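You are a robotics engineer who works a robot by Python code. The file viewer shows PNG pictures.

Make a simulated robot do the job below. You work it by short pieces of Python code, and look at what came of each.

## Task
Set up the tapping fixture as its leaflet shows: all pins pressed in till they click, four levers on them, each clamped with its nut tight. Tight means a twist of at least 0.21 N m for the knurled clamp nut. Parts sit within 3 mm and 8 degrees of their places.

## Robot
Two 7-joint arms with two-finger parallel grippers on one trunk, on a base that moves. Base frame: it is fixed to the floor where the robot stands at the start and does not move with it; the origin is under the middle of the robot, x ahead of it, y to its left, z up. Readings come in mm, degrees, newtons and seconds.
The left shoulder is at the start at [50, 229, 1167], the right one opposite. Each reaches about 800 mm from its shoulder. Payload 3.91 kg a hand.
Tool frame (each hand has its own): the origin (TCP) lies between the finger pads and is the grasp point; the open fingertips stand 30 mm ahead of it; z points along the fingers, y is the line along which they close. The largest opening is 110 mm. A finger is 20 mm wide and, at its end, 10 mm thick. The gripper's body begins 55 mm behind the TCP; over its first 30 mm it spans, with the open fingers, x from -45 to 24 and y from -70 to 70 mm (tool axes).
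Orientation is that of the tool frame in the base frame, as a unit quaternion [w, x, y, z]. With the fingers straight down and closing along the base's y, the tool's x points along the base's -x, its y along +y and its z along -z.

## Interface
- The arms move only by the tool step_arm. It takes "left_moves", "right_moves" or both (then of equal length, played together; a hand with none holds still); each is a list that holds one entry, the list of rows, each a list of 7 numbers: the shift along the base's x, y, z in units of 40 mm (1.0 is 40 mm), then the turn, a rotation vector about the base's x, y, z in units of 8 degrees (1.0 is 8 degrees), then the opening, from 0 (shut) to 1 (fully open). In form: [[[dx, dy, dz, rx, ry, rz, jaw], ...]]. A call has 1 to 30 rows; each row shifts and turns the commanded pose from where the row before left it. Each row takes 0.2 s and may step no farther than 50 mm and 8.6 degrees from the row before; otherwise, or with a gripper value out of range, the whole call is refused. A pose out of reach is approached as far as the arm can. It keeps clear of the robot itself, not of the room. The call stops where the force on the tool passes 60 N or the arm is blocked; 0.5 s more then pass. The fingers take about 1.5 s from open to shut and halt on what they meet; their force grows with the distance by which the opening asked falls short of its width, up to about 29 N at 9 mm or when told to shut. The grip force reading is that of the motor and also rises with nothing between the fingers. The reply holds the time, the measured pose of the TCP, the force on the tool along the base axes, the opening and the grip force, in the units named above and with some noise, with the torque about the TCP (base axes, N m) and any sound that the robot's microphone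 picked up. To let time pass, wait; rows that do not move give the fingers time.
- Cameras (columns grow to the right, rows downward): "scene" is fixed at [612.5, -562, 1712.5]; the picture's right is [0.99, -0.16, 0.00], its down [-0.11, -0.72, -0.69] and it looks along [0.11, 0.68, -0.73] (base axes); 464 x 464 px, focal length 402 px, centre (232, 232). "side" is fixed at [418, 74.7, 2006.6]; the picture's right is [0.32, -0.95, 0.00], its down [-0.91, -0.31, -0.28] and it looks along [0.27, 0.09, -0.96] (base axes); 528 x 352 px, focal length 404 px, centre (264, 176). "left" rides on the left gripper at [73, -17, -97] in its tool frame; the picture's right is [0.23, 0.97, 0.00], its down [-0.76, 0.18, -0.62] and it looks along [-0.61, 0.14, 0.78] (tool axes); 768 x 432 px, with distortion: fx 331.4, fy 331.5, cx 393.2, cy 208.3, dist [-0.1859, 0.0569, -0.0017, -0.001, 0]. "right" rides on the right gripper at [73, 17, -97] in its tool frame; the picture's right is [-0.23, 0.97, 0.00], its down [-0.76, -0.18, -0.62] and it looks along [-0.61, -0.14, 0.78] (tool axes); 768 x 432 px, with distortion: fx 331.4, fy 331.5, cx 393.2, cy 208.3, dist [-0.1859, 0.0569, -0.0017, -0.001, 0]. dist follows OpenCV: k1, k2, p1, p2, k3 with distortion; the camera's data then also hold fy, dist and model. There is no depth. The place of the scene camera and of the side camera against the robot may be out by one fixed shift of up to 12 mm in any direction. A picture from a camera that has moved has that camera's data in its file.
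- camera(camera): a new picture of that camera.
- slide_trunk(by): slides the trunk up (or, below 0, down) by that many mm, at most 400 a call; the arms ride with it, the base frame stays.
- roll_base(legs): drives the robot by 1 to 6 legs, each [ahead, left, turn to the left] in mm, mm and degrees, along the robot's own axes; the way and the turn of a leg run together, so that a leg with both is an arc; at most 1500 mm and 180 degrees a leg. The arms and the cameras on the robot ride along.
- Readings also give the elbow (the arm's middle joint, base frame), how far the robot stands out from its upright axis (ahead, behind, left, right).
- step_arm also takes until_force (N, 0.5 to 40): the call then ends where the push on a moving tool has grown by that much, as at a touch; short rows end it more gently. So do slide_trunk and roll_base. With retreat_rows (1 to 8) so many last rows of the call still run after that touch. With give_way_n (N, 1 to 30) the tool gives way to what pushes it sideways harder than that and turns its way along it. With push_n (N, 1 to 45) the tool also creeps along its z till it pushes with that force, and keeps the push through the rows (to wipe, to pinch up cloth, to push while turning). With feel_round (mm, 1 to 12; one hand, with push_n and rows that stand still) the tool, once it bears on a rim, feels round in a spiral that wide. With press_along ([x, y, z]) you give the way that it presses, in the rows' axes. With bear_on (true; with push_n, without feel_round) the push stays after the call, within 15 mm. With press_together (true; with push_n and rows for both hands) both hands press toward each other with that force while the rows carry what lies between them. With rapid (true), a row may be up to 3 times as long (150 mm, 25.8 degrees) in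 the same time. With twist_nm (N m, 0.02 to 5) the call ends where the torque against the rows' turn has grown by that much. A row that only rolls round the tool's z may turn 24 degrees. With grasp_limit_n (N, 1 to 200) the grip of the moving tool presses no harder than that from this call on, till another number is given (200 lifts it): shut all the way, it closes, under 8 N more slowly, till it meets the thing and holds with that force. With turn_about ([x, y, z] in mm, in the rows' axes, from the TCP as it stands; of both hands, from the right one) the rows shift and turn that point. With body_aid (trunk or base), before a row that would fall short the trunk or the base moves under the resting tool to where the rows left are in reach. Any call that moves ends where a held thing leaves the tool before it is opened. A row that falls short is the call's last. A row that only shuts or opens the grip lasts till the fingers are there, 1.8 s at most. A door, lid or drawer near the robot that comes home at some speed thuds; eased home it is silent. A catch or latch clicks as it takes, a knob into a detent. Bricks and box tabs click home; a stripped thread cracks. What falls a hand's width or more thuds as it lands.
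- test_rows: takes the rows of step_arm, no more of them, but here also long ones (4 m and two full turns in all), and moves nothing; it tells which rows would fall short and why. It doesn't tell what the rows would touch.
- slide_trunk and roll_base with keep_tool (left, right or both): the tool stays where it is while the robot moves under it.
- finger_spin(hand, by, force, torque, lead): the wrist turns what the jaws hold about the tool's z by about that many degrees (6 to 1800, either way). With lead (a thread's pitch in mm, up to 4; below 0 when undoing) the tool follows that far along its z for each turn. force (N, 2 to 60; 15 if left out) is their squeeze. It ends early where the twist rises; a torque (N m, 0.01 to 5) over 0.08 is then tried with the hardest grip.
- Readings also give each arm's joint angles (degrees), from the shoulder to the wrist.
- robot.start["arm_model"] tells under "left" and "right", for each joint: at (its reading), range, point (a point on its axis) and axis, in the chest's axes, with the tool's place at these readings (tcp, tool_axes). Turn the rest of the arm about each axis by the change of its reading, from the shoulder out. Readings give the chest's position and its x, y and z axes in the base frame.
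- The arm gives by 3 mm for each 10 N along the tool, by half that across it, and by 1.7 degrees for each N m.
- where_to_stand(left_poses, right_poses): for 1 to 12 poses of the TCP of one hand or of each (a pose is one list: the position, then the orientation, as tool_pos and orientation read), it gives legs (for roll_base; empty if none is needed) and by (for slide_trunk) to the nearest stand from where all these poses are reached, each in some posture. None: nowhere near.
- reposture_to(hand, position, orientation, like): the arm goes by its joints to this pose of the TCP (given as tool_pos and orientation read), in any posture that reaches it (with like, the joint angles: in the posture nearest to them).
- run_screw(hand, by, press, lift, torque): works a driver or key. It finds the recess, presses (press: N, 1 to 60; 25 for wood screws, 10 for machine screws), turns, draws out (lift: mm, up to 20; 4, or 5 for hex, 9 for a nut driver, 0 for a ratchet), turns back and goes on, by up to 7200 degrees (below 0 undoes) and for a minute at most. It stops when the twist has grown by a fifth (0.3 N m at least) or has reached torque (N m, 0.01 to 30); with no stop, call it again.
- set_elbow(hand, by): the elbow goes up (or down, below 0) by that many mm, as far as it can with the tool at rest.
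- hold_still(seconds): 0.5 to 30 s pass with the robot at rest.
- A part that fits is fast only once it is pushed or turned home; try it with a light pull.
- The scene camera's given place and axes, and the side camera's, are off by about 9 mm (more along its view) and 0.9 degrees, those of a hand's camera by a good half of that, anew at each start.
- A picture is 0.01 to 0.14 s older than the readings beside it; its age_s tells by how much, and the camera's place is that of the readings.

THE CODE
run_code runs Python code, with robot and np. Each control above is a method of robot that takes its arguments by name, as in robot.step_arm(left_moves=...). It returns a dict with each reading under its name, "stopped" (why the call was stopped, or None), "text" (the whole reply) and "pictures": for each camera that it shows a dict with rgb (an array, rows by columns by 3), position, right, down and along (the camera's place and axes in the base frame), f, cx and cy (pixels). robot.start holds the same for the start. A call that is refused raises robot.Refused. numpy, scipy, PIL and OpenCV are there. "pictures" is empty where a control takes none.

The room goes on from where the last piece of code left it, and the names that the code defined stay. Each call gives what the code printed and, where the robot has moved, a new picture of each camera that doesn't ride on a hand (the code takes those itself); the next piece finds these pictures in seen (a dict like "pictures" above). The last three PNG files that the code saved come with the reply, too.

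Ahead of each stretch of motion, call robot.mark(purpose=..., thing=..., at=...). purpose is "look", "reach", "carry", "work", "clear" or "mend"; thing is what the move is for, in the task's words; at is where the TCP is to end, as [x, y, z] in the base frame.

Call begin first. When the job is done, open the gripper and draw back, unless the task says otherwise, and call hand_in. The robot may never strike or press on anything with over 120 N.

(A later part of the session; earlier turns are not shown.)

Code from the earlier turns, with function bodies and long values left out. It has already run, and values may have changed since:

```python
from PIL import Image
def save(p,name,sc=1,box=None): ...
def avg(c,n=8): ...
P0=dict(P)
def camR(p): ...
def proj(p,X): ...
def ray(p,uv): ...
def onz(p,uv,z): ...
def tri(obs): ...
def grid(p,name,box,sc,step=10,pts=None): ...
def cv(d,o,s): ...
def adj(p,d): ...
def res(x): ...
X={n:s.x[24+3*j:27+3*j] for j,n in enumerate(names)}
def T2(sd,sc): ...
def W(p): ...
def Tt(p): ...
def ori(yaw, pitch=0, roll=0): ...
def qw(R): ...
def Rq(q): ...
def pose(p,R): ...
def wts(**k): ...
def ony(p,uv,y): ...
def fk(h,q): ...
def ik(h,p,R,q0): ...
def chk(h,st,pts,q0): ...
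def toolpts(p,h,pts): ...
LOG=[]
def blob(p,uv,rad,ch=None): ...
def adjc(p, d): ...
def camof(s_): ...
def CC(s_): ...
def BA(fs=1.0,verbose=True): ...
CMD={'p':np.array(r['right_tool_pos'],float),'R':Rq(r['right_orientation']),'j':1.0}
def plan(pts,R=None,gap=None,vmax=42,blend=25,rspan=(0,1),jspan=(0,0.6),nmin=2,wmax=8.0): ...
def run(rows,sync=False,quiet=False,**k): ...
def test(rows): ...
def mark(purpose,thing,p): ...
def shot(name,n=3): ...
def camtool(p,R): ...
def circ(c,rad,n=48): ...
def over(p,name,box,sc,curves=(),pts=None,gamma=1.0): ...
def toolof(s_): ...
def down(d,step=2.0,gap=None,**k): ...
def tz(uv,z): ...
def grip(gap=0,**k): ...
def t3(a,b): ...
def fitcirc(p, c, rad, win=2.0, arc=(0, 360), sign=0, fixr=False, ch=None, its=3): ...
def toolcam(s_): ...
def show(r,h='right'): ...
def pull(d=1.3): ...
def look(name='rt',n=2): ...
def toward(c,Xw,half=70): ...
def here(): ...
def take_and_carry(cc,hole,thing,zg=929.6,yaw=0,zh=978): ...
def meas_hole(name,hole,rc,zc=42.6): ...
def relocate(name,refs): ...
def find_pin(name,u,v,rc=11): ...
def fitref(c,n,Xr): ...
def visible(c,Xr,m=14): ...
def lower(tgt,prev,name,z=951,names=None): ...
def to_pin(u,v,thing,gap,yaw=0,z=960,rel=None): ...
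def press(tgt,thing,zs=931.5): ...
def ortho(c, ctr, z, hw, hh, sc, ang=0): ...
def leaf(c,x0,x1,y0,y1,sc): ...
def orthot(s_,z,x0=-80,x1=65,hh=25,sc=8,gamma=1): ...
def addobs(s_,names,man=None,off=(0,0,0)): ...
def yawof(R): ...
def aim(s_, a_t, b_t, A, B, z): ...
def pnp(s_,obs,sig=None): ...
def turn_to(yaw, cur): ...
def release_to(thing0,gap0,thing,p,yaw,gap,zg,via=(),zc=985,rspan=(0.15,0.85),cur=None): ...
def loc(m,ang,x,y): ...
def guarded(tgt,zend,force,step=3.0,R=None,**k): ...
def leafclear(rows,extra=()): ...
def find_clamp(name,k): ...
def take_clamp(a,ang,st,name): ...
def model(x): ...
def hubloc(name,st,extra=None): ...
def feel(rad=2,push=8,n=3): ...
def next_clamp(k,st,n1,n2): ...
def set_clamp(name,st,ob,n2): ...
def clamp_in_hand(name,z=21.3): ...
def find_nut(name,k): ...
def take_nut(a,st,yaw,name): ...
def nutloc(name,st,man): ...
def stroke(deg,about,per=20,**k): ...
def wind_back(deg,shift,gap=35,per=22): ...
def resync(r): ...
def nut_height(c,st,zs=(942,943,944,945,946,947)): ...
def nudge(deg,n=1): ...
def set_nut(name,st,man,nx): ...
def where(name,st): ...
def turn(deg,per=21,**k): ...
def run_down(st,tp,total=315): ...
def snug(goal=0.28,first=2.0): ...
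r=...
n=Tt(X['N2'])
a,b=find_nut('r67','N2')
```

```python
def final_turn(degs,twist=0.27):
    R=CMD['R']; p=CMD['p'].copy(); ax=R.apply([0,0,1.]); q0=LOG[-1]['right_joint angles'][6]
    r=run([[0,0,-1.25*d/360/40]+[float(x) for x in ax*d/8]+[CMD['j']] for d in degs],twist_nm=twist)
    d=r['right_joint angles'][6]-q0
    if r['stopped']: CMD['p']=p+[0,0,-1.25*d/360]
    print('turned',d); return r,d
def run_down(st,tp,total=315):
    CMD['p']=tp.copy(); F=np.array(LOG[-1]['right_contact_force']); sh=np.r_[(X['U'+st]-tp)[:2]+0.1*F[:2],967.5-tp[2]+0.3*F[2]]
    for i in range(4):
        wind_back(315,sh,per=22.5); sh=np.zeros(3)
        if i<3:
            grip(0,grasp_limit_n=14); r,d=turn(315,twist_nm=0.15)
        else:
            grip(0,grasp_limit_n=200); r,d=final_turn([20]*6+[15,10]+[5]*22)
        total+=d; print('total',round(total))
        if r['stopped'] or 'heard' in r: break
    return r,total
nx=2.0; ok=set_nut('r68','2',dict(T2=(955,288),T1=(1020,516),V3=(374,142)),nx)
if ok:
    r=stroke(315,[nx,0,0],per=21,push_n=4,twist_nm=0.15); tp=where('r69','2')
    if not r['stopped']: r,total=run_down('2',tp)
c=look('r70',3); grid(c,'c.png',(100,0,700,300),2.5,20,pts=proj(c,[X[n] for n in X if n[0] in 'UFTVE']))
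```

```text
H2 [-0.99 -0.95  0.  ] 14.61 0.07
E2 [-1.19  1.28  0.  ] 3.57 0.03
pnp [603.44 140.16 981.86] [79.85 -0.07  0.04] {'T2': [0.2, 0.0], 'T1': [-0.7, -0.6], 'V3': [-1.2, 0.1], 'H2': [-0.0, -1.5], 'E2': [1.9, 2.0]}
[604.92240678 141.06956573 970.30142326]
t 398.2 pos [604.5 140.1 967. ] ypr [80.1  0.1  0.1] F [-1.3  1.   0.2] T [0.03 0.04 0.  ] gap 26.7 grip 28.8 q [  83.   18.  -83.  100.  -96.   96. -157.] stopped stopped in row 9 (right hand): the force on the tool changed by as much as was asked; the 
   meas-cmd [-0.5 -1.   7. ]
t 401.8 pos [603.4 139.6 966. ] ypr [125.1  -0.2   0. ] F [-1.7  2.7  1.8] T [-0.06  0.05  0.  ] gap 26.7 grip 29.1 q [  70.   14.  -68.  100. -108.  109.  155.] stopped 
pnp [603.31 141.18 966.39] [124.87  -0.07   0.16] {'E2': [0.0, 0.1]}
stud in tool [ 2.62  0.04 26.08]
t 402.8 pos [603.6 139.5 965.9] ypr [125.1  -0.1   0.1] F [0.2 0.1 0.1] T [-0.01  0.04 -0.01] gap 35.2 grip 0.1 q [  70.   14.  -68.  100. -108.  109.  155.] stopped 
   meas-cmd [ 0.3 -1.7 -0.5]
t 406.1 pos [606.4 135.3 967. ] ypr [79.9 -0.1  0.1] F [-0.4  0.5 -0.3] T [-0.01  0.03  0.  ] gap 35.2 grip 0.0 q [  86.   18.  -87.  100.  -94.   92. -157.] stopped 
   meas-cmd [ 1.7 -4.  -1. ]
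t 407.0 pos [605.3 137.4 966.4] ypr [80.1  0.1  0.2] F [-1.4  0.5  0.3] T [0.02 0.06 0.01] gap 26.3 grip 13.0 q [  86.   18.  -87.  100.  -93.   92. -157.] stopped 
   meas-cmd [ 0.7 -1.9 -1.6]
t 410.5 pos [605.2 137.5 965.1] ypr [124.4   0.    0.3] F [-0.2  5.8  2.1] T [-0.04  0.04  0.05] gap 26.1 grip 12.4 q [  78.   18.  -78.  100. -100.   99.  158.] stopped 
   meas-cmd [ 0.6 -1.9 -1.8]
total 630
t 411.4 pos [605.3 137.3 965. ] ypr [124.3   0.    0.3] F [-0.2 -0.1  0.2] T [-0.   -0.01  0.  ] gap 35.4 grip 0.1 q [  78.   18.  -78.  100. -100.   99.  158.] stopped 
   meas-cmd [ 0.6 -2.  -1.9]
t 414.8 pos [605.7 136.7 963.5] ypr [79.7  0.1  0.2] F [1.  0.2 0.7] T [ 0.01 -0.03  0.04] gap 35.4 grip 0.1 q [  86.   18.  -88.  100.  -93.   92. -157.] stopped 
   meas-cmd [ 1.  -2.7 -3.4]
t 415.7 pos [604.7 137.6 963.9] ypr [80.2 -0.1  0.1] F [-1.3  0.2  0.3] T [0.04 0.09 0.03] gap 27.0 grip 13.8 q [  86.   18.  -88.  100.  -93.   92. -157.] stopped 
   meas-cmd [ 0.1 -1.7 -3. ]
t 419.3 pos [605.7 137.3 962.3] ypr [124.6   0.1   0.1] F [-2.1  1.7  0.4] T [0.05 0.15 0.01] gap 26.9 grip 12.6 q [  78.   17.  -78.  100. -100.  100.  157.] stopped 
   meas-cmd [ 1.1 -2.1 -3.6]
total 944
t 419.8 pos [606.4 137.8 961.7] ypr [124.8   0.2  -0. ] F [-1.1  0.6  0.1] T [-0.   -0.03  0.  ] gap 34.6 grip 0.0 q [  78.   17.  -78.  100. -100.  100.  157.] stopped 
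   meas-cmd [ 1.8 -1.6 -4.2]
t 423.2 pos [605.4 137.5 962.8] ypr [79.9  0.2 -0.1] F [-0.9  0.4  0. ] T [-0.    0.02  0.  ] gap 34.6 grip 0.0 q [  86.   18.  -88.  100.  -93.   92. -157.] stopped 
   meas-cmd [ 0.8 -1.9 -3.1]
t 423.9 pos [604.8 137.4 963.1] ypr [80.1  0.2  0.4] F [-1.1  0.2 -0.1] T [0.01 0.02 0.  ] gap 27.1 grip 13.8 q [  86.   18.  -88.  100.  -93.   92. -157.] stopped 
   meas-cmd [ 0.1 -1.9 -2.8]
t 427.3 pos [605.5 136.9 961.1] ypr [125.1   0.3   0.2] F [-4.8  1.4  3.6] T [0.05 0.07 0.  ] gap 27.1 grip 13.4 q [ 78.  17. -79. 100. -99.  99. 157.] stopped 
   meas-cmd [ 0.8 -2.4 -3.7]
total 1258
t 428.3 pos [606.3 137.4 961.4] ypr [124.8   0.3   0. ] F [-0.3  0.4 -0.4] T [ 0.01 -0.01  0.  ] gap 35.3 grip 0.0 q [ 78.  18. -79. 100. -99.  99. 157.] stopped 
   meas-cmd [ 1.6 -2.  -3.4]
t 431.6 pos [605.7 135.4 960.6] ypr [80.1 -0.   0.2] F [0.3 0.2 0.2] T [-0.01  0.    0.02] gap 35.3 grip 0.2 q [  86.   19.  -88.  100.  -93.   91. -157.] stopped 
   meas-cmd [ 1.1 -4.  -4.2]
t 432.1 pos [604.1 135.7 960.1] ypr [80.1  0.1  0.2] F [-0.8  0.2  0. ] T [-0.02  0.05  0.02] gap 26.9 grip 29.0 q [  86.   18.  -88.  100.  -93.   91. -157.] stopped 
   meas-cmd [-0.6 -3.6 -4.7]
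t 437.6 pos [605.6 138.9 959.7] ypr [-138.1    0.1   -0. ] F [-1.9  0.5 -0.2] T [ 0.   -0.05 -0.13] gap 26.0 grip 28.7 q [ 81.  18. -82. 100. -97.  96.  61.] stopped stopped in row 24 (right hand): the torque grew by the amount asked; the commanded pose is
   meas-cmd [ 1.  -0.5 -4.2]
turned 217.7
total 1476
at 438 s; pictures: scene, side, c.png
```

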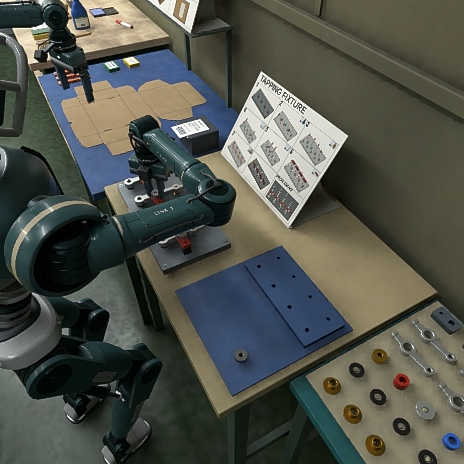

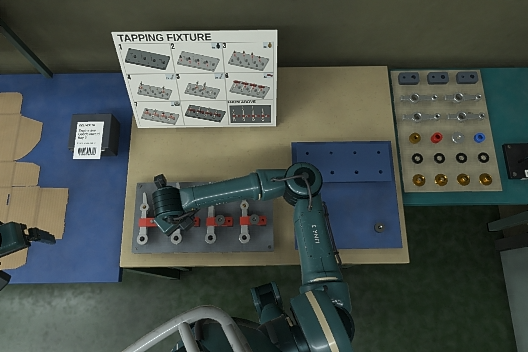

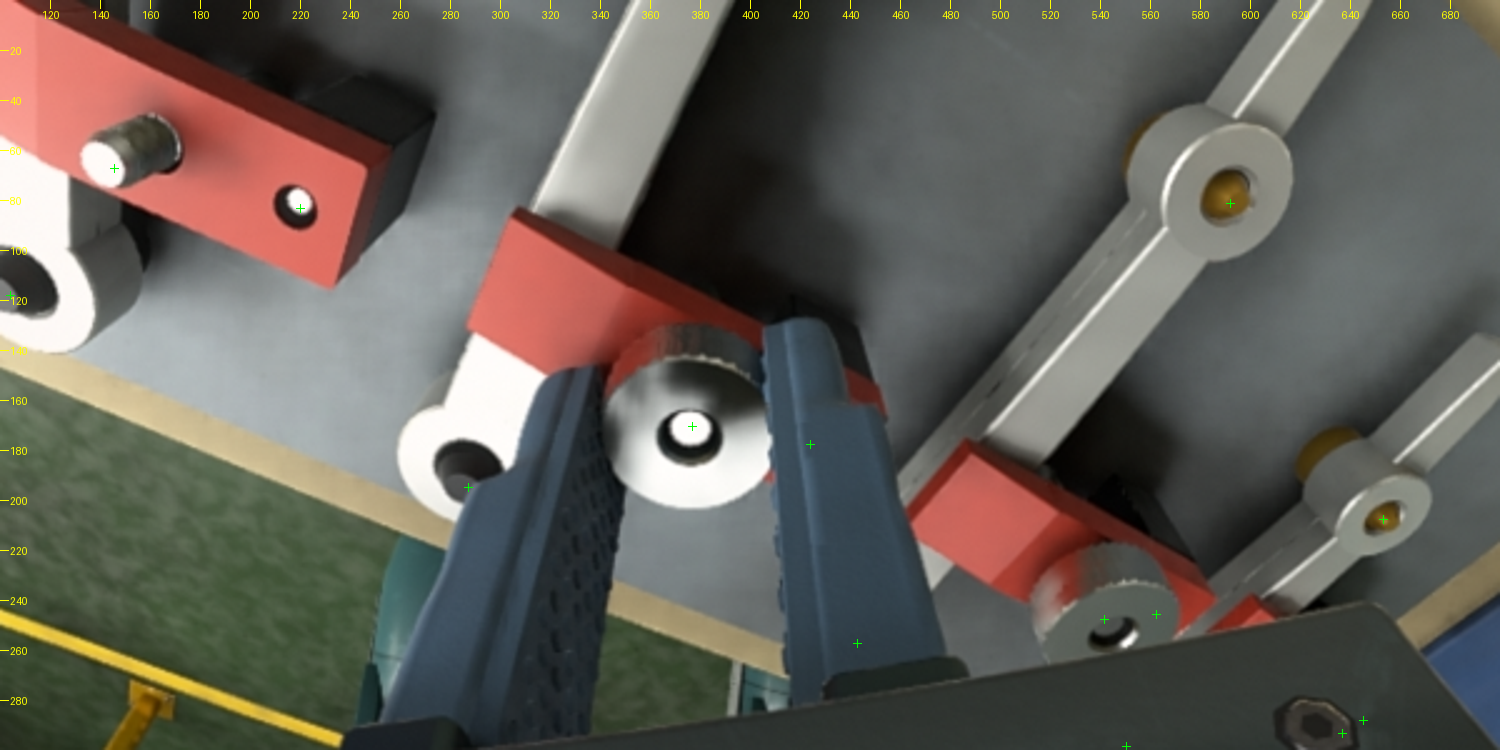

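```python
def snug(goal=0.29,d=4.0):
    for i in range(6):
        r=nudge(d); T=r['right_torque'][2]
        if T>=goal or 'heard' in r: break
        d=3.0
    return T
T=snug()
```

```text
t 438.2 pos [605.5 138.9 959.7] ypr [-141.1    0.2   -0. ] F [-0.2  0.9  0.1] T [ 0.02 -0.01  0.37] gap 26.0 grip 29.0 q [ 81.  18. -82. 100. -97.  96.  64.] stopped 
   meas-cmd [ 0.4  0.2 -1.4]
at 438 s; pictures: scene, side
```

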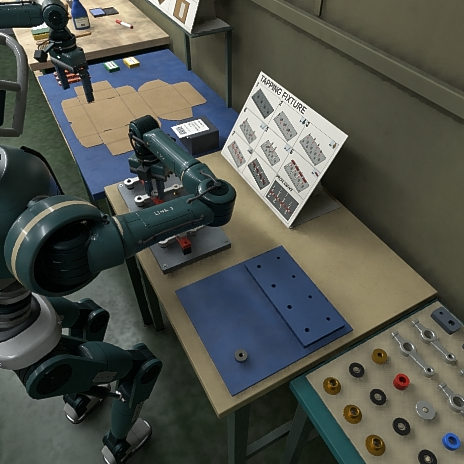

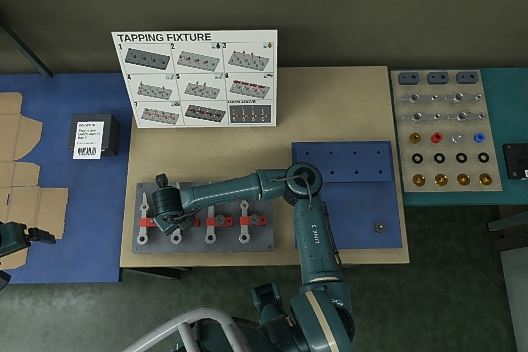

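```python
n=Tt(X['N4'])
release_to('knurled clamp nut',38,'knurled clamp nut',(n[0],n[1],941),-30,44,909,zc=991,rspan=(0.07,0.93))
a,b=find_nut('r71','N4'); assert np.linalg.norm(a-b)<1.8
take_nut(a,'1',74,'r72')
```

```text
t 439.0 pos [605.6 138.9 959.7] ypr [-141.9    0.2   -0. ] F [-0.1  0.1 -0.3] T [0.02 0.02 0.02] gap 38.0 grip 0.0 q [ 81.  18. -82. 100. -98.  96.  64.] stopped 
   meas-cmd [ 0.5  0.2 -1.4]
19 rows: every row is in reach
t 443.2 pos [ 585.1 -396.   939.6] ypr [-29.9  -0.2  -0.2] F [ 0.5 -0.5 -0.1] T [-0.   -0.04  0.  ] gap 44.1 grip 0.1 q [  76.  122.  -89.  126.  -91.   76. -124.] stopped 
   meas-cmd [-1.7 -2.  -1.4]
tool [ 586.7 -394.2  940.2] nut [ 587.11 -392.76  891.5 ] 13.63 0.13 hole [ 586.67 -392.49  891.5 ] 4.48 0.11
t 444.3 pos [ 588.7 -392.   908.9] ypr [-29.6  -0.1  -0.2] F [-0.2 -0.   0.2] T [ 0.01 -0.04  0.03] gap 40.0 grip 0.1 q [  74.  119.  -94.  125.  -94.   71. -123.] stopped 
   meas-cmd [ 1.7  0.8 -0.6]
t 445.2 pos [ 588.7 -392.   908.9] ypr [-29.6  -0.1  -0.2] F [ 0.1 -0.2  0.1] T [ 0.01  0.02 -0.01] gap 25.9 grip 29.1 q [  74.  119.  -94.  125.  -94.   71. -123.] stopped 
   meas-cmd [ 1.7  0.8 -0.6]
20 rows: every row is in reach
t 449.6 pos [602.6 229.5 984. ] ypr [74.4 -0.3 -0.1] F [ 0.   0.3 -0.8] T [ 0.01 -0.01  0.01] gap 25.9 grip 29.4 q [  85.    1.  -82.   79.  -97.   97. -156.] stopped 
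   meas-cmd [-2.1 -1.9  1. ]
at 450 s; pictures: scene, side, b.png, c.png, a.png
```

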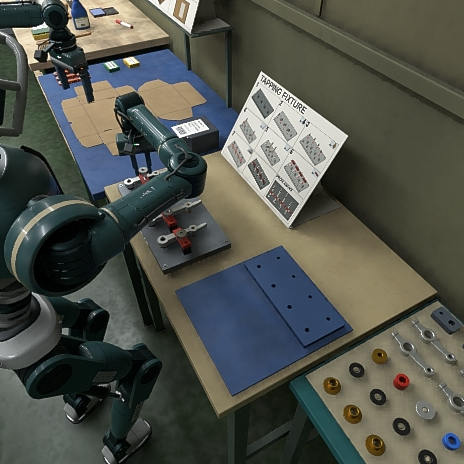

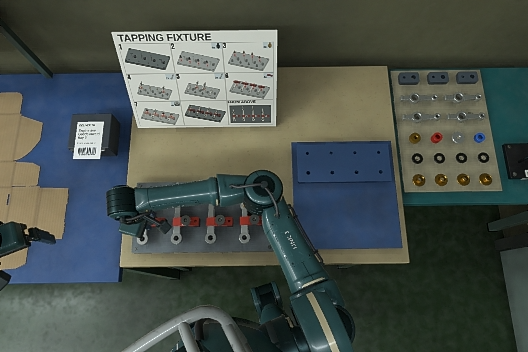

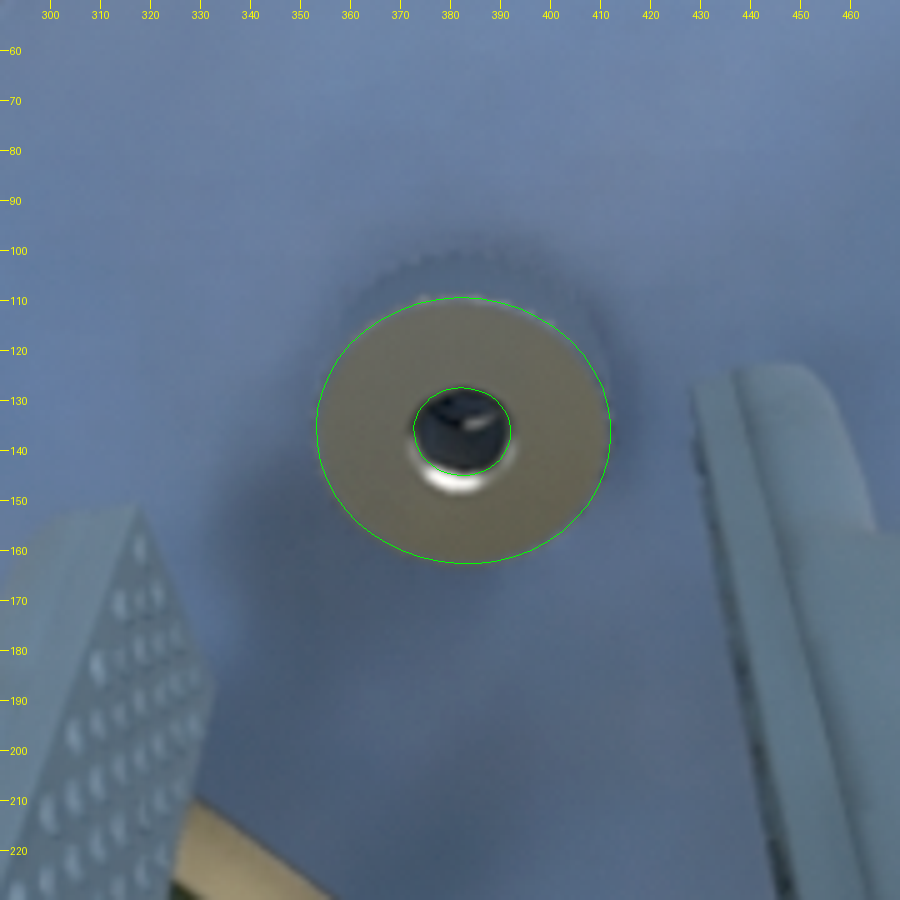

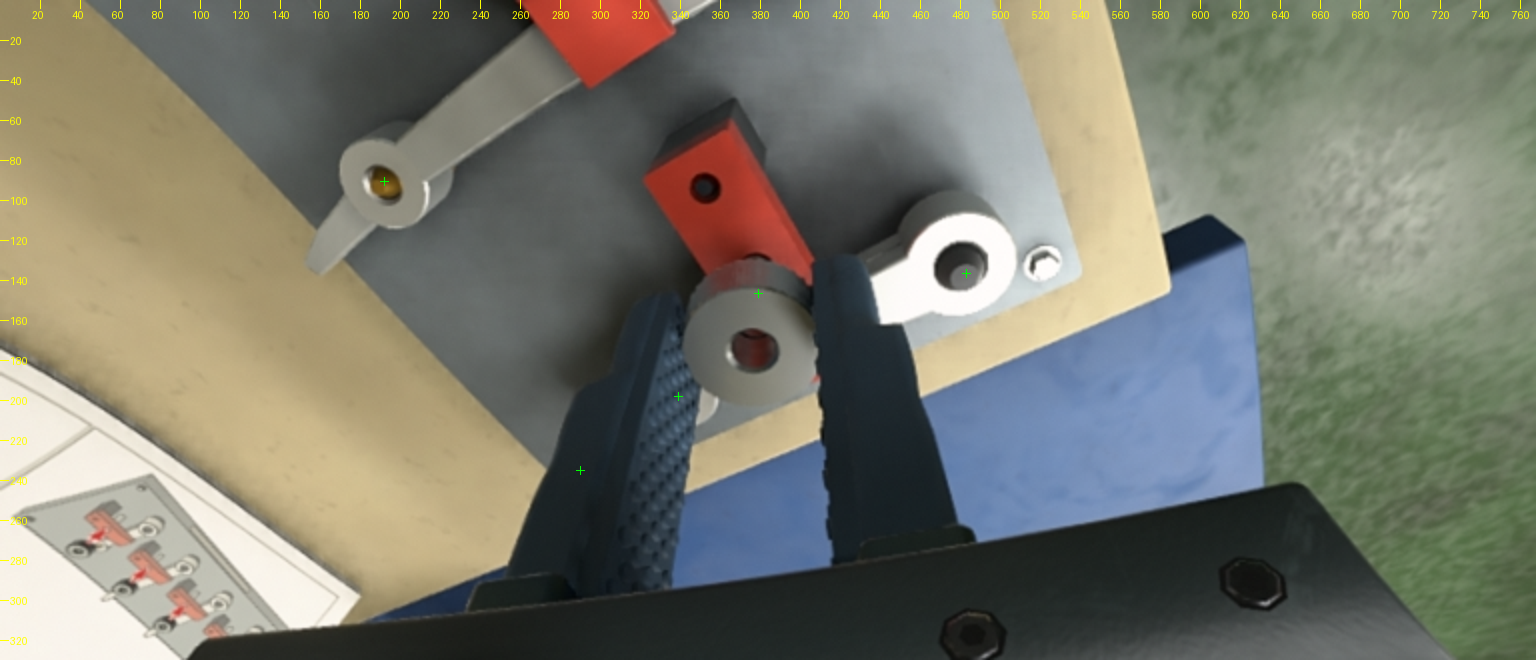

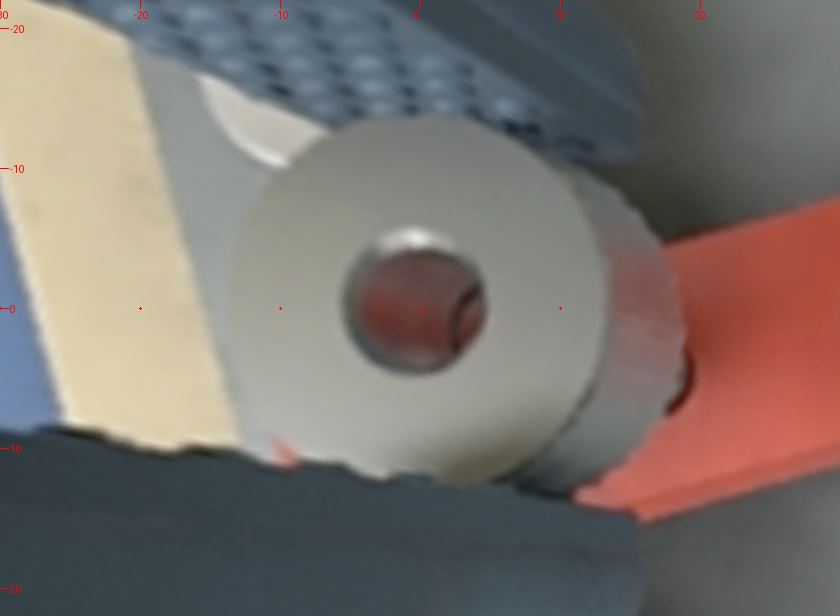

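```python
def run_down(st,tp,total=315):
    CMD['p']=tp.copy(); F=np.array(LOG[-1]['right_contact_force']); sh=np.r_[0.7*(X['U'+st]-tp)[:2]+0.1*F[:2],967.5-tp[2]+0.3*F[2]]
    for i in range(4):
        wind_back(315,sh,per=22.5)
        if i<3:
            grip(0,grasp_limit_n=14); r,d=turn(315,twist_nm=0.15)
        else:
            grip(0,grasp_limit_n=200); r,d=final_turn([20]*7+[15,10]+[5]*21)
        sh=np.array([0,0,np.clip(965.5-1.1*i-r['right_tool_pos'][2],0,2)])
        total+=d; print('total',round(total))
        if r['stopped'] or 'heard' in r: break
    return r,total
nx=0.15; ok=set_nut('r72','1',dict(T1=(965,274),V2=(384,185),NL=(1044,265)),nx)
if ok:
    r=stroke(315,[nx,0,0],per=21,push_n=4,twist_nm=0.15); tp=where('r73','1')
    if not r['stopped']:
        r,total=run_down('1',tp)
        if r['stopped'] and total>1400 and 'heard' not in r: T=snug()
c=look('r74',3); grid(c,'c.png',(100,0,700,300),2.5,20,pts=proj(c,[X[n] for n in X if n[0] in 'UFTVE']))
```

```text
H1 [-0.43 -1.15  0.  ] 14.77 0.07
E1 [-0.64  0.24  0.  ] 3.56 0.04
pnp [603.65 230.45 982.36] [74.16 -0.41 -0.09] {'T1': [0.2, 0.9], 'V2': [-0.3, -0.3], 'NL': [-0.1, -1.0], 'H1': [-0.5, -0.9], 'E1': [0.7, 1.1]}
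[604.36903031 231.56466286 970.29783387]
t 451.4 pos [605.9 230.2 972.5] ypr [74.2 -0.  -0.3] F [-1.6 -1.3  1. ] T [-0.03  0.07  0.03] gap 25.9 grip 29.0 q [  84.    0.  -83.   78.  -97.   96. -156.] stopped stopped in row 6 (right hand): the force on the tool changed by as much as was asked; the 
   meas-cmd [ 1.6 -1.4 12.5]
t 454.2 pos [603.3 228.8 966.1] ypr [74.2 -0.1  0.3] F [-1.2 -1.6  3.4] T [-0.02  0.06  0.  ] gap 26.1 grip 28.7 q [  84.    1.  -83.   79.  -98.   95. -156.] stopped stopped in row 3 (right hand): it sank and bears again, or is held from two sides; the com
   extra {'the right tool went since the first touch': [-0.5, -1.2, -6.8]}
   meas-cmd [-1.1 -2.8 -6.4]
['chest position: [202.1, 73.3, 1165.0]', 'chest axes: [[0.7536, 0.6573, 0.0], [-0.6573, 0.7536, 0.0], [0.0, 0.0, 1.0]]', 'stopped in row 3 (right hand): it sank and bears again, or is held from two sides; the commanded pose is now the measured one']
t 457.8 pos [604.6 230.  964.4] ypr [119.2   0.    0.3] F [-0.2  0.9  1.6] T [-0.04  0.01  0.03] gap 26.1 grip 28.9 q [  72.   -2.  -69.   78. -112.  106.  156.] stopped 
pnp [605.13 231.46 965.29] [118.97   0.04   0.4 ] {'E1': [-0.1, 0.1]}
stud in tool [ 0.09  0.48 24.99]
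t 458.4 pos [605.  230.3 963.9] ypr [119.1   0.2   0.3] F [-0.2  0.3  0.7] T [-0.05 -0.01 -0.01] gap 35.0 grip 0.0 q [  72.   -2.  -69.   78. -113.  106.  156.] stopped 
   meas-cmd [-0.1 -1.2 -1.4]
t 461.7 pos [605.9 229.7 967. ] ypr [74.5 -0.1  0.5] F [ 1.2 -0.2  0.6] T [-0.01  0.01  0.05] gap 35.0 grip 0.2 q [  86.    1.  -87.   79.  -94.   92. -156.] stopped 
   meas-cmd [ 1.1 -1.7 -1. ]
t 462.4 pos [605.4 229.9 967.2] ypr [74.1 -0.   0.4] F [-0.9  0.3  0.1] T [-0.03 -0.02  0.03] gap 27.0 grip 13.7 q [  86.    1.  -87.   79.  -94.   92. -156.] stopped 
   meas-cmd [ 0.6 -1.5 -0.8]
t 465.8 pos [604.6 229.1 965.6] ypr [119.   -0.2   0.3] F [ 2.1 -0.7  2.2] T [-0.06  0.01  0.03] gap 26.6 grip 13.3 q [  78.   -0.  -76.   79. -106.  101.  158.] stopped 
   meas-cmd [-0.3 -2.4 -1.3]
total 628
t 466.4 pos [604.7 231.9 964.1] ypr [119.   -0.2   0.3] F [ 0.7 -1.   1.4] T [-0.03  0.01 -0.02] gap 34.8 grip 0.0 q [  78.   -0.  -76.   78. -106.  101.  158.] stopped 
   meas-cmd [-0.2  0.4 -2.8]
t 469.8 pos [607.  229.2 965.9] ypr [74.2 -0.3  0.4] F [-0.5  0.2  0.8] T [ 0.04 -0.03  0.03] gap 34.8 grip 0.1 q [  87.    1.  -88.   79.  -94.   91. -156.] stopped 
   meas-cmd [ 2.2 -2.2 -1. ]
t 470.5 pos [604.7 230.8 965.4] ypr [74.5 -0.3  0.4] F [-1.2  0.3 -0.1] T [ 0.01  0.04 -0.07] gap 27.2 grip 14.0 q [  87.    1.  -88.   79.  -94.   91. -156.] stopped 
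   meas-cmd [-0.1 -0.6 -1.5]
t 474.0 pos [605.4 230.4 964.4] ypr [119.4   0.    0.5] F [-1.2  0.2  0.2] T [-0.01  0.05  0.02] gap 27.1 grip 13.7 q [  78.   -0.  -76.   79. -105.  100.  158.] stopped 
   meas-cmd [ 0.5 -1.1 -1.4]
total 942
t 474.5 pos [605.4 230.4 964.4] ypr [119.3  -0.    0.4] F [-0.3  0.5 -0.3] T [ 0.02  0.   -0.01] gap 35.4 grip 0.1 q [  78.   -0.  -76.   79. -105.  100.  158.] stopped 
   meas-cmd [ 0.5 -1.1 -1.4]
t 477.8 pos [604.9 229.3 965.1] ypr [74.4 -0.1  0.5] F [ 0.6 -0.6  0. ] T [-0.06  0.01 -0.01] gap 35.4 grip 0.0 q [  87.    1.  -88.   79.  -93.   91. -156.] stopped 
   meas-cmd [ 0.  -2.2 -0.7]
t 478.5 pos [604.6 229.4 965. ] ypr [74.5 -0.1  0.6] F [-0.6  0.3 -0.4] T [-0.02  0.01  0.01] gap 27.6 grip 13.1 q [  87.    1.  -88.   79.  -93.   91. -156.] stopped 
   meas-cmd [-0.2 -2.1 -0.8]
t 481.9 pos [605.1 230.1 963.4] ypr [119.2   0.2   0.1] F [-1.5 -2.2  2.3] T [-0.04 -0.06  0.01] gap 27.1 grip 13.5 q [  78.   -0.  -77.   78. -104.  100.  158.] stopped 
   meas-cmd [ 0.2 -1.4 -1.3]
total 1255
t 482.6 pos [605.6 231.1 962.1] ypr [119.1   0.2   0.1] F [-0.3 -0.6  0.9] T [ 0.02 -0.02  0.  ] gap 35.3 grip 0.0 q [  78.   -0.  -77.   78. -105.  100.  158.] stopped 
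   meas-cmd [ 0.7 -0.3 -2.6]
t 485.9 pos [605.1 229.1 964.5] ypr [74.5 -0.2  0.2] F [-0.4 -0.4  0. ] T [0.02 0.   0.  ] gap 35.3 grip 0.0 q [  87.    1.  -89.   78.  -93.   90. -156.] stopped 
   meas-cmd [ 0.3 -2.4 -0.2]
t 486.4 pos [605.2 229.1 964.6] ypr [74.1 -0.1  0.3] F [ 0.   0.1 -0. ] T [0.03 0.02 0.03] gap 26.1 grip 28.8 q [  87.    1.  -89.   78.  -93.   90. -156.] stopped 
   meas-cmd [ 0.4 -2.3 -0.1]
t 491.5 pos [605.2 229.7 962.5] ypr [-132.1   -0.1   -0.2] F [-0.4  0.3  0.3] T [-0.01 -0.03 -0.21] gap 26.0 grip 28.8 q [ 82.   0. -83.  78. -99.  96.  50.] stopped stopped in row 18 (right hand): the torque grew by the amount asked; the commanded pose is
   meas-cmd [ 0.4 -1.8 -1.3]
turned 205.39999999999998
total 1461
t 492.0 pos [605.1 229.6 962.5] ypr [-134.7    0.2   -0.3] F [ 0.3 -0.9  0.3] T [-0.02 -0.02  0.35] gap 26.0 grip 29.5 q [ 82.   0. -83.  78. -99.  96.  53.] stopped 
   meas-cmd [ 0.3 -1.8 -1.5]
at 492 s; pictures: scene, side, c.png
```

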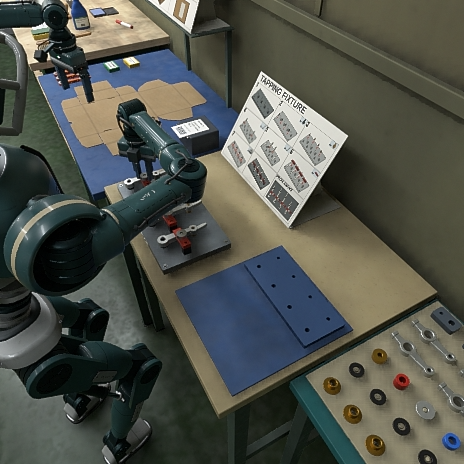

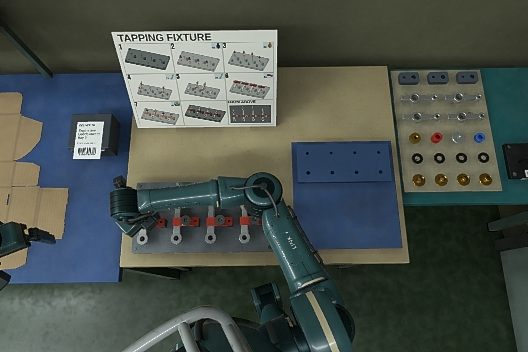

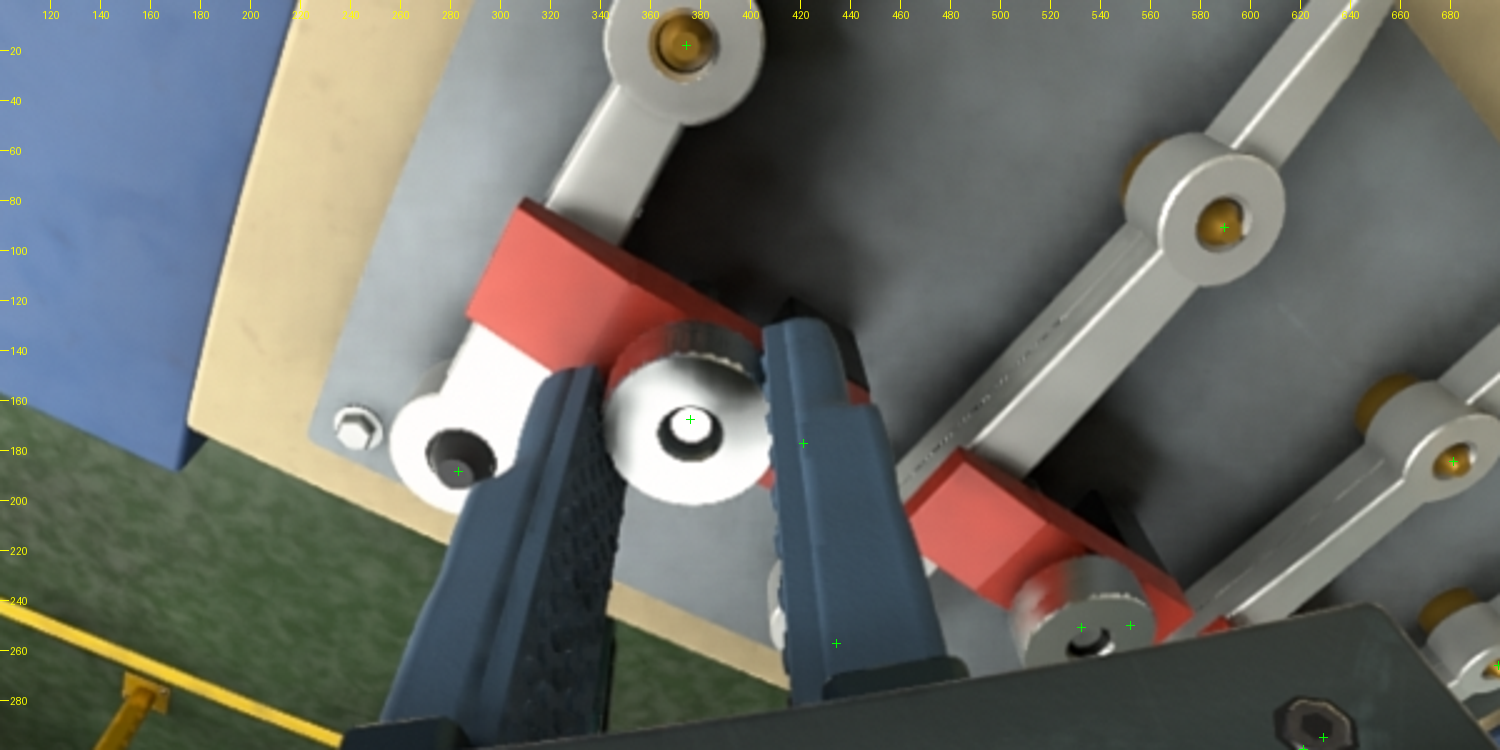

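```python
h=here(); mark('clear','knurled clamp nut',(560,200,1140)); grip(40)
rows=plan([(h[0],h[1],1030),(560,200,1140)],ori(-80),gap=110,blend=25,rspan=(0.15,1),jspan=(0.2,0.9)); assert 'every' in test(rows); r=run(rows)
c=look('r75',4); save(c,'a.png',2)
p=avg('side',4); save(p,'b.png',7,(125,170,285,262))
q=avg('scene',4); Image.fromarray(np.hstack([P0['scene']['rgb'],q['rgb']])).resize((1624,812),Image.LANCZOS).save('c.png')
print([ (x['time'],x['heard']) for x in LOG if 'heard' in x])
```

```text
t 492.6 pos [605.2 229.6 962.5] ypr [-135.3    0.1   -0. ] F [-0.3  0.1  0.1] T [ 0.01 -0.01  0.02] gap 40.1 grip 0.1 q [ 82.   0. -83.  78. -99.  96.  53.] stopped 
   meas-cmd [ 0.7 -0.9 -0.2]
11 rows: every row is in reach
t 495.3 pos [ 560.5  199.2 1138.2] ypr [-79.5   0.2   0.1] F [-0.  -0.1 -0.1] T [-0.04  0.    0.02] gap 109.5 grip 0.0 q [109.   4. -82.  84. -72. 100.   4.] stopped 
   meas-cmd [ 0.5 -0.8 -1.8]
[(18.0, 'snap'), (31.0, 'snap'), (45.5, 'snap'), (62.7, 'snap'), (75.5, 'snap'), (88.4, 'snap'), (102.4, 'snap'), (118.5, 'snap')]
at 495 s; pictures: scene, side, a.png, b.png, c.png
```

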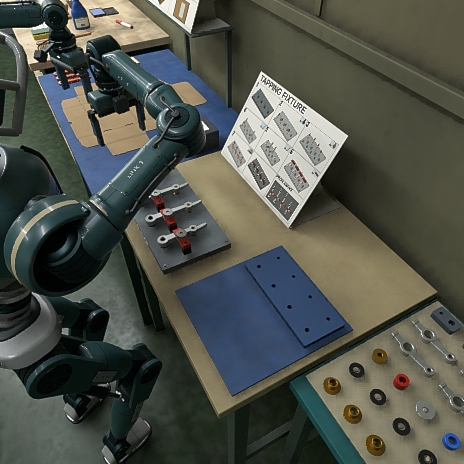

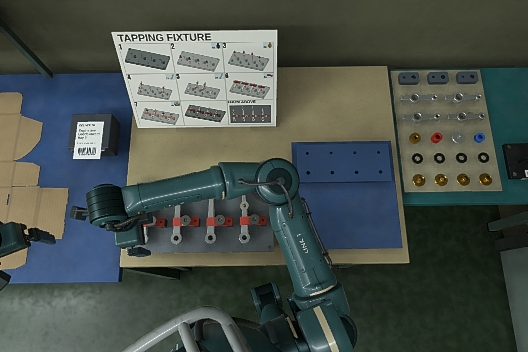

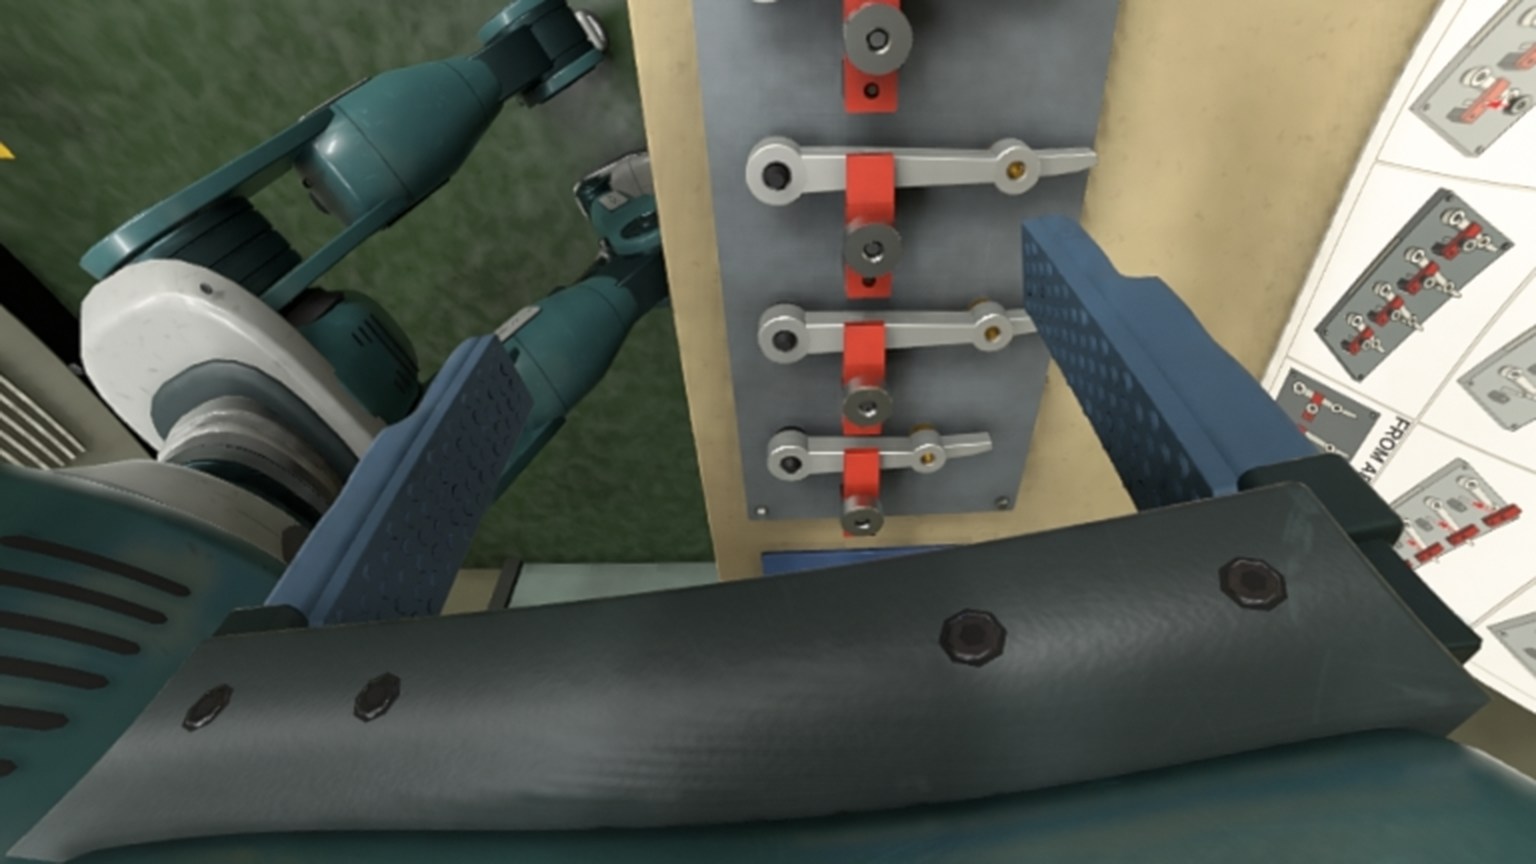

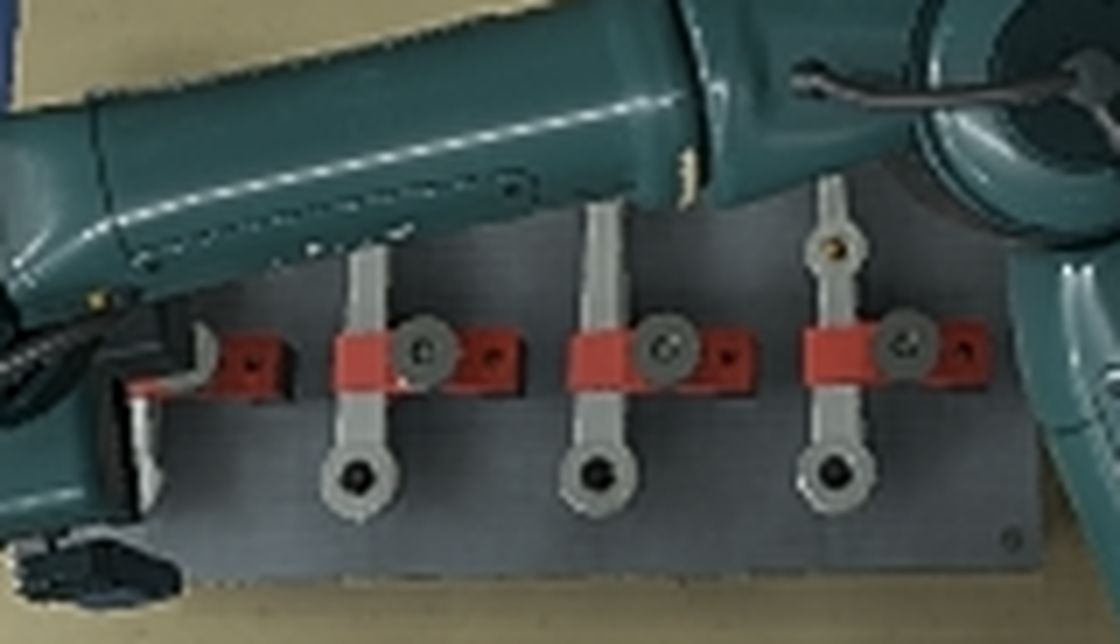

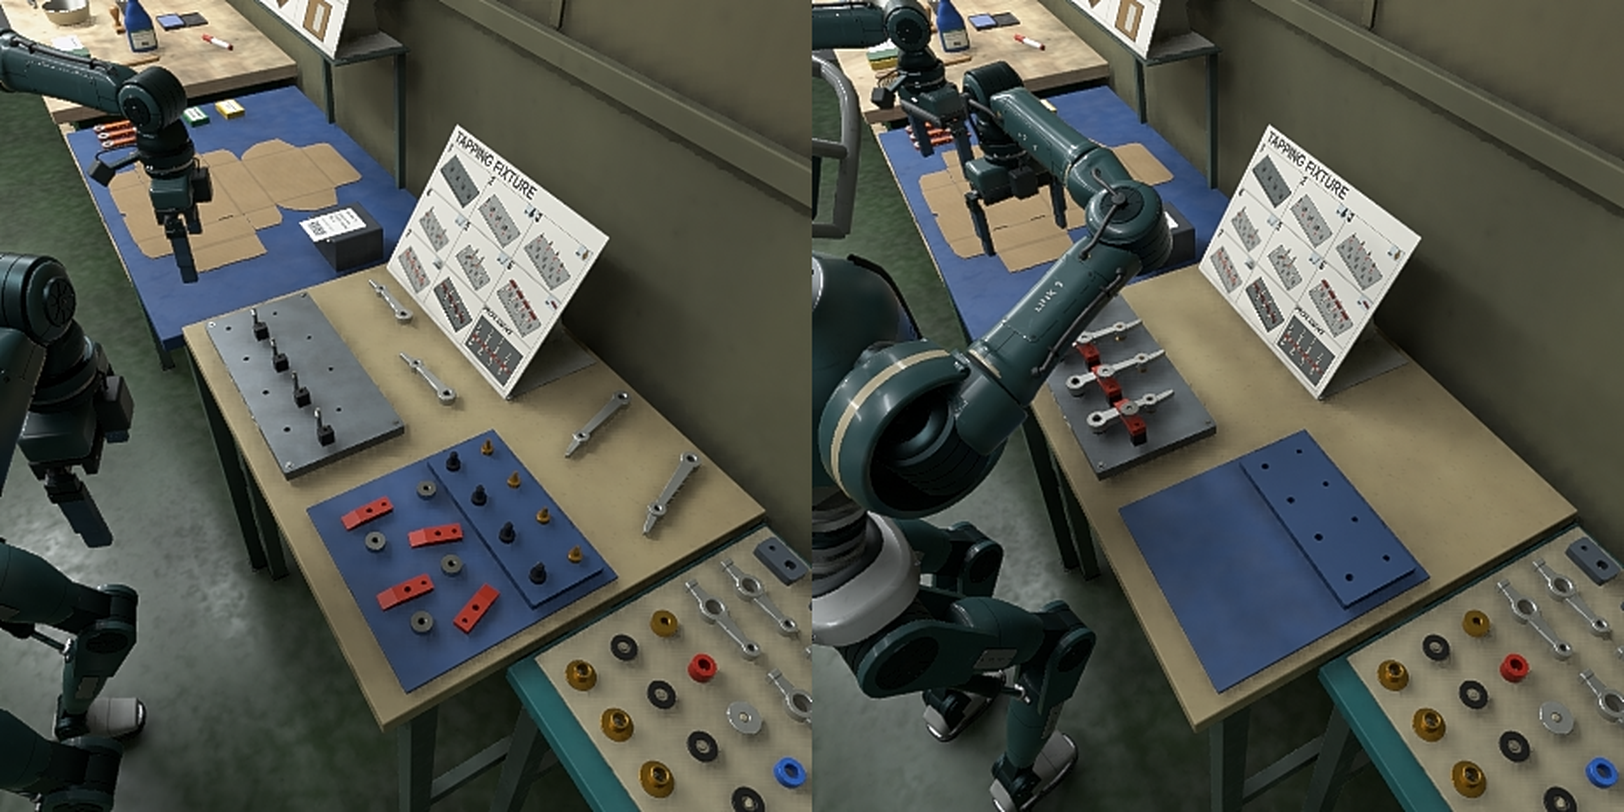

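```python
tp,tR=pnp('r75',cv(dict(T2=(775,177),V2=(1017,171),T3=(785,342),V3=(993,334),T4=(790,466),V4=(928,459),NR=(762,513),FR=(1003,504)),(0,0),2)); c=CC('r75')
cur=[]
for i in '1234':
    u=Tt(X['U'+i]); cur+=[circ((u[0],u[1],944),13.5),circ(Tt(X['H'+i]),14.4),circ(Tt(X['h'+i]),11.5),np.array([W((u[0]+a,u[1]+b,928)) for a,b in((-11,18),(-11,-32),(11,-32),(11,18))])]
    cc,rad,e=fitcirc(c,np.r_[X['U'+i][:2],944],13.6,win=2.5); print('nut',i,np.round(Tt(cc-X['U'+i])[:2],1),round(rad,1))
over(c,'a.png',(350,0,560,280),4.5,cur)
```

```text
pnp [ 560.86  198.56 1139.23] [-79.68   0.28   0.09] {'T2': [0.3, 0.5], 'V2': [0.1, -0.2], 'T3': [-0.3, 0.9], 'V3': [0.0, -0.2], 'T4': [0.5, 0.9], 'V4': [0.3, -0.1], 'NR': [-0.5, -1.4], 'FR': [-0.5, -1.0]}
nut 1 [ 0.3 -1.4] 13.6
nut 2 [-0.3 -1.1] 14.3
nut 3 [ 0.3 -1.9] 13.0
nut 4 [-0. -1.] 14.5
at 495 s; pictures: a.png
```

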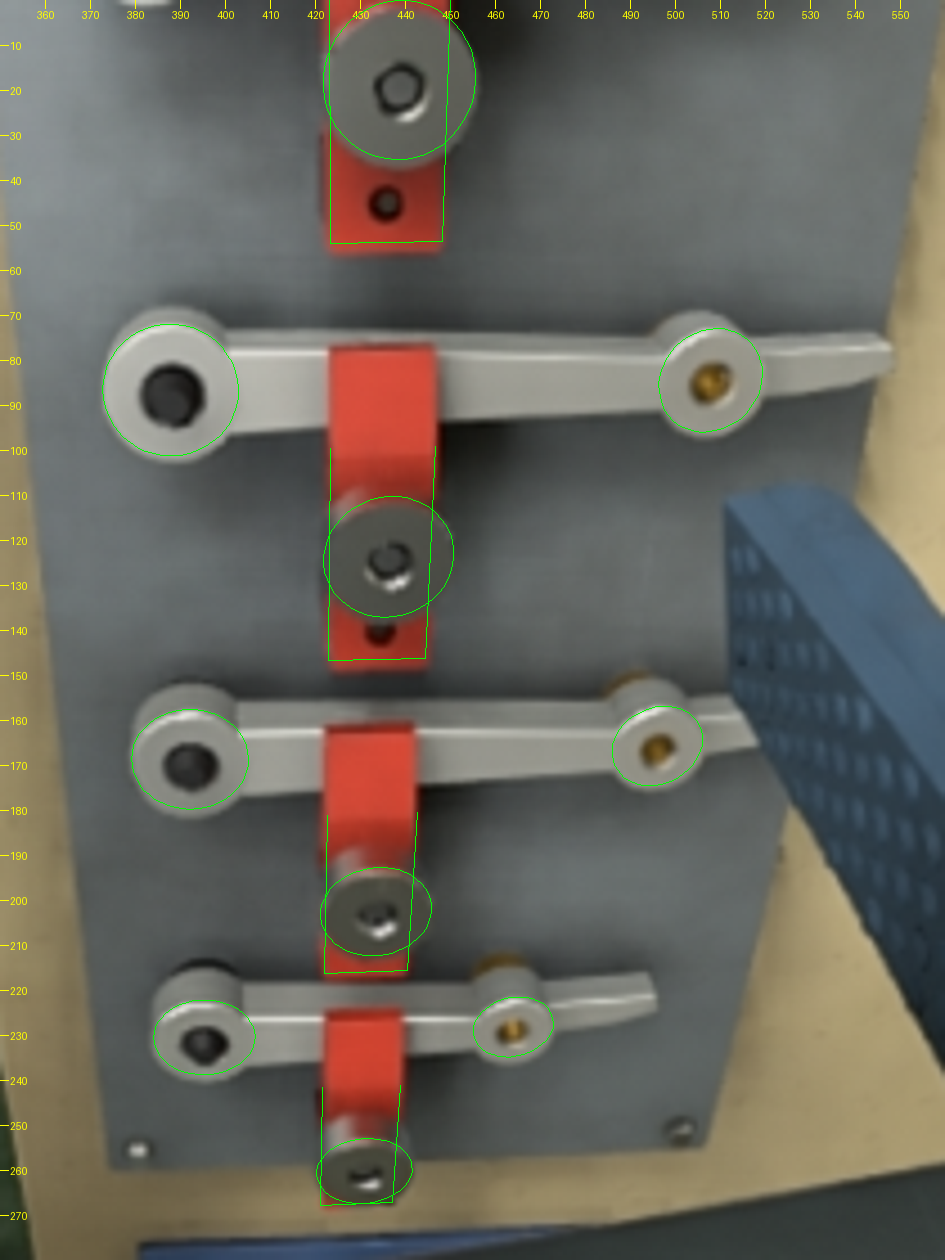

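Request:
hand_in()

```text
Handed in.
```

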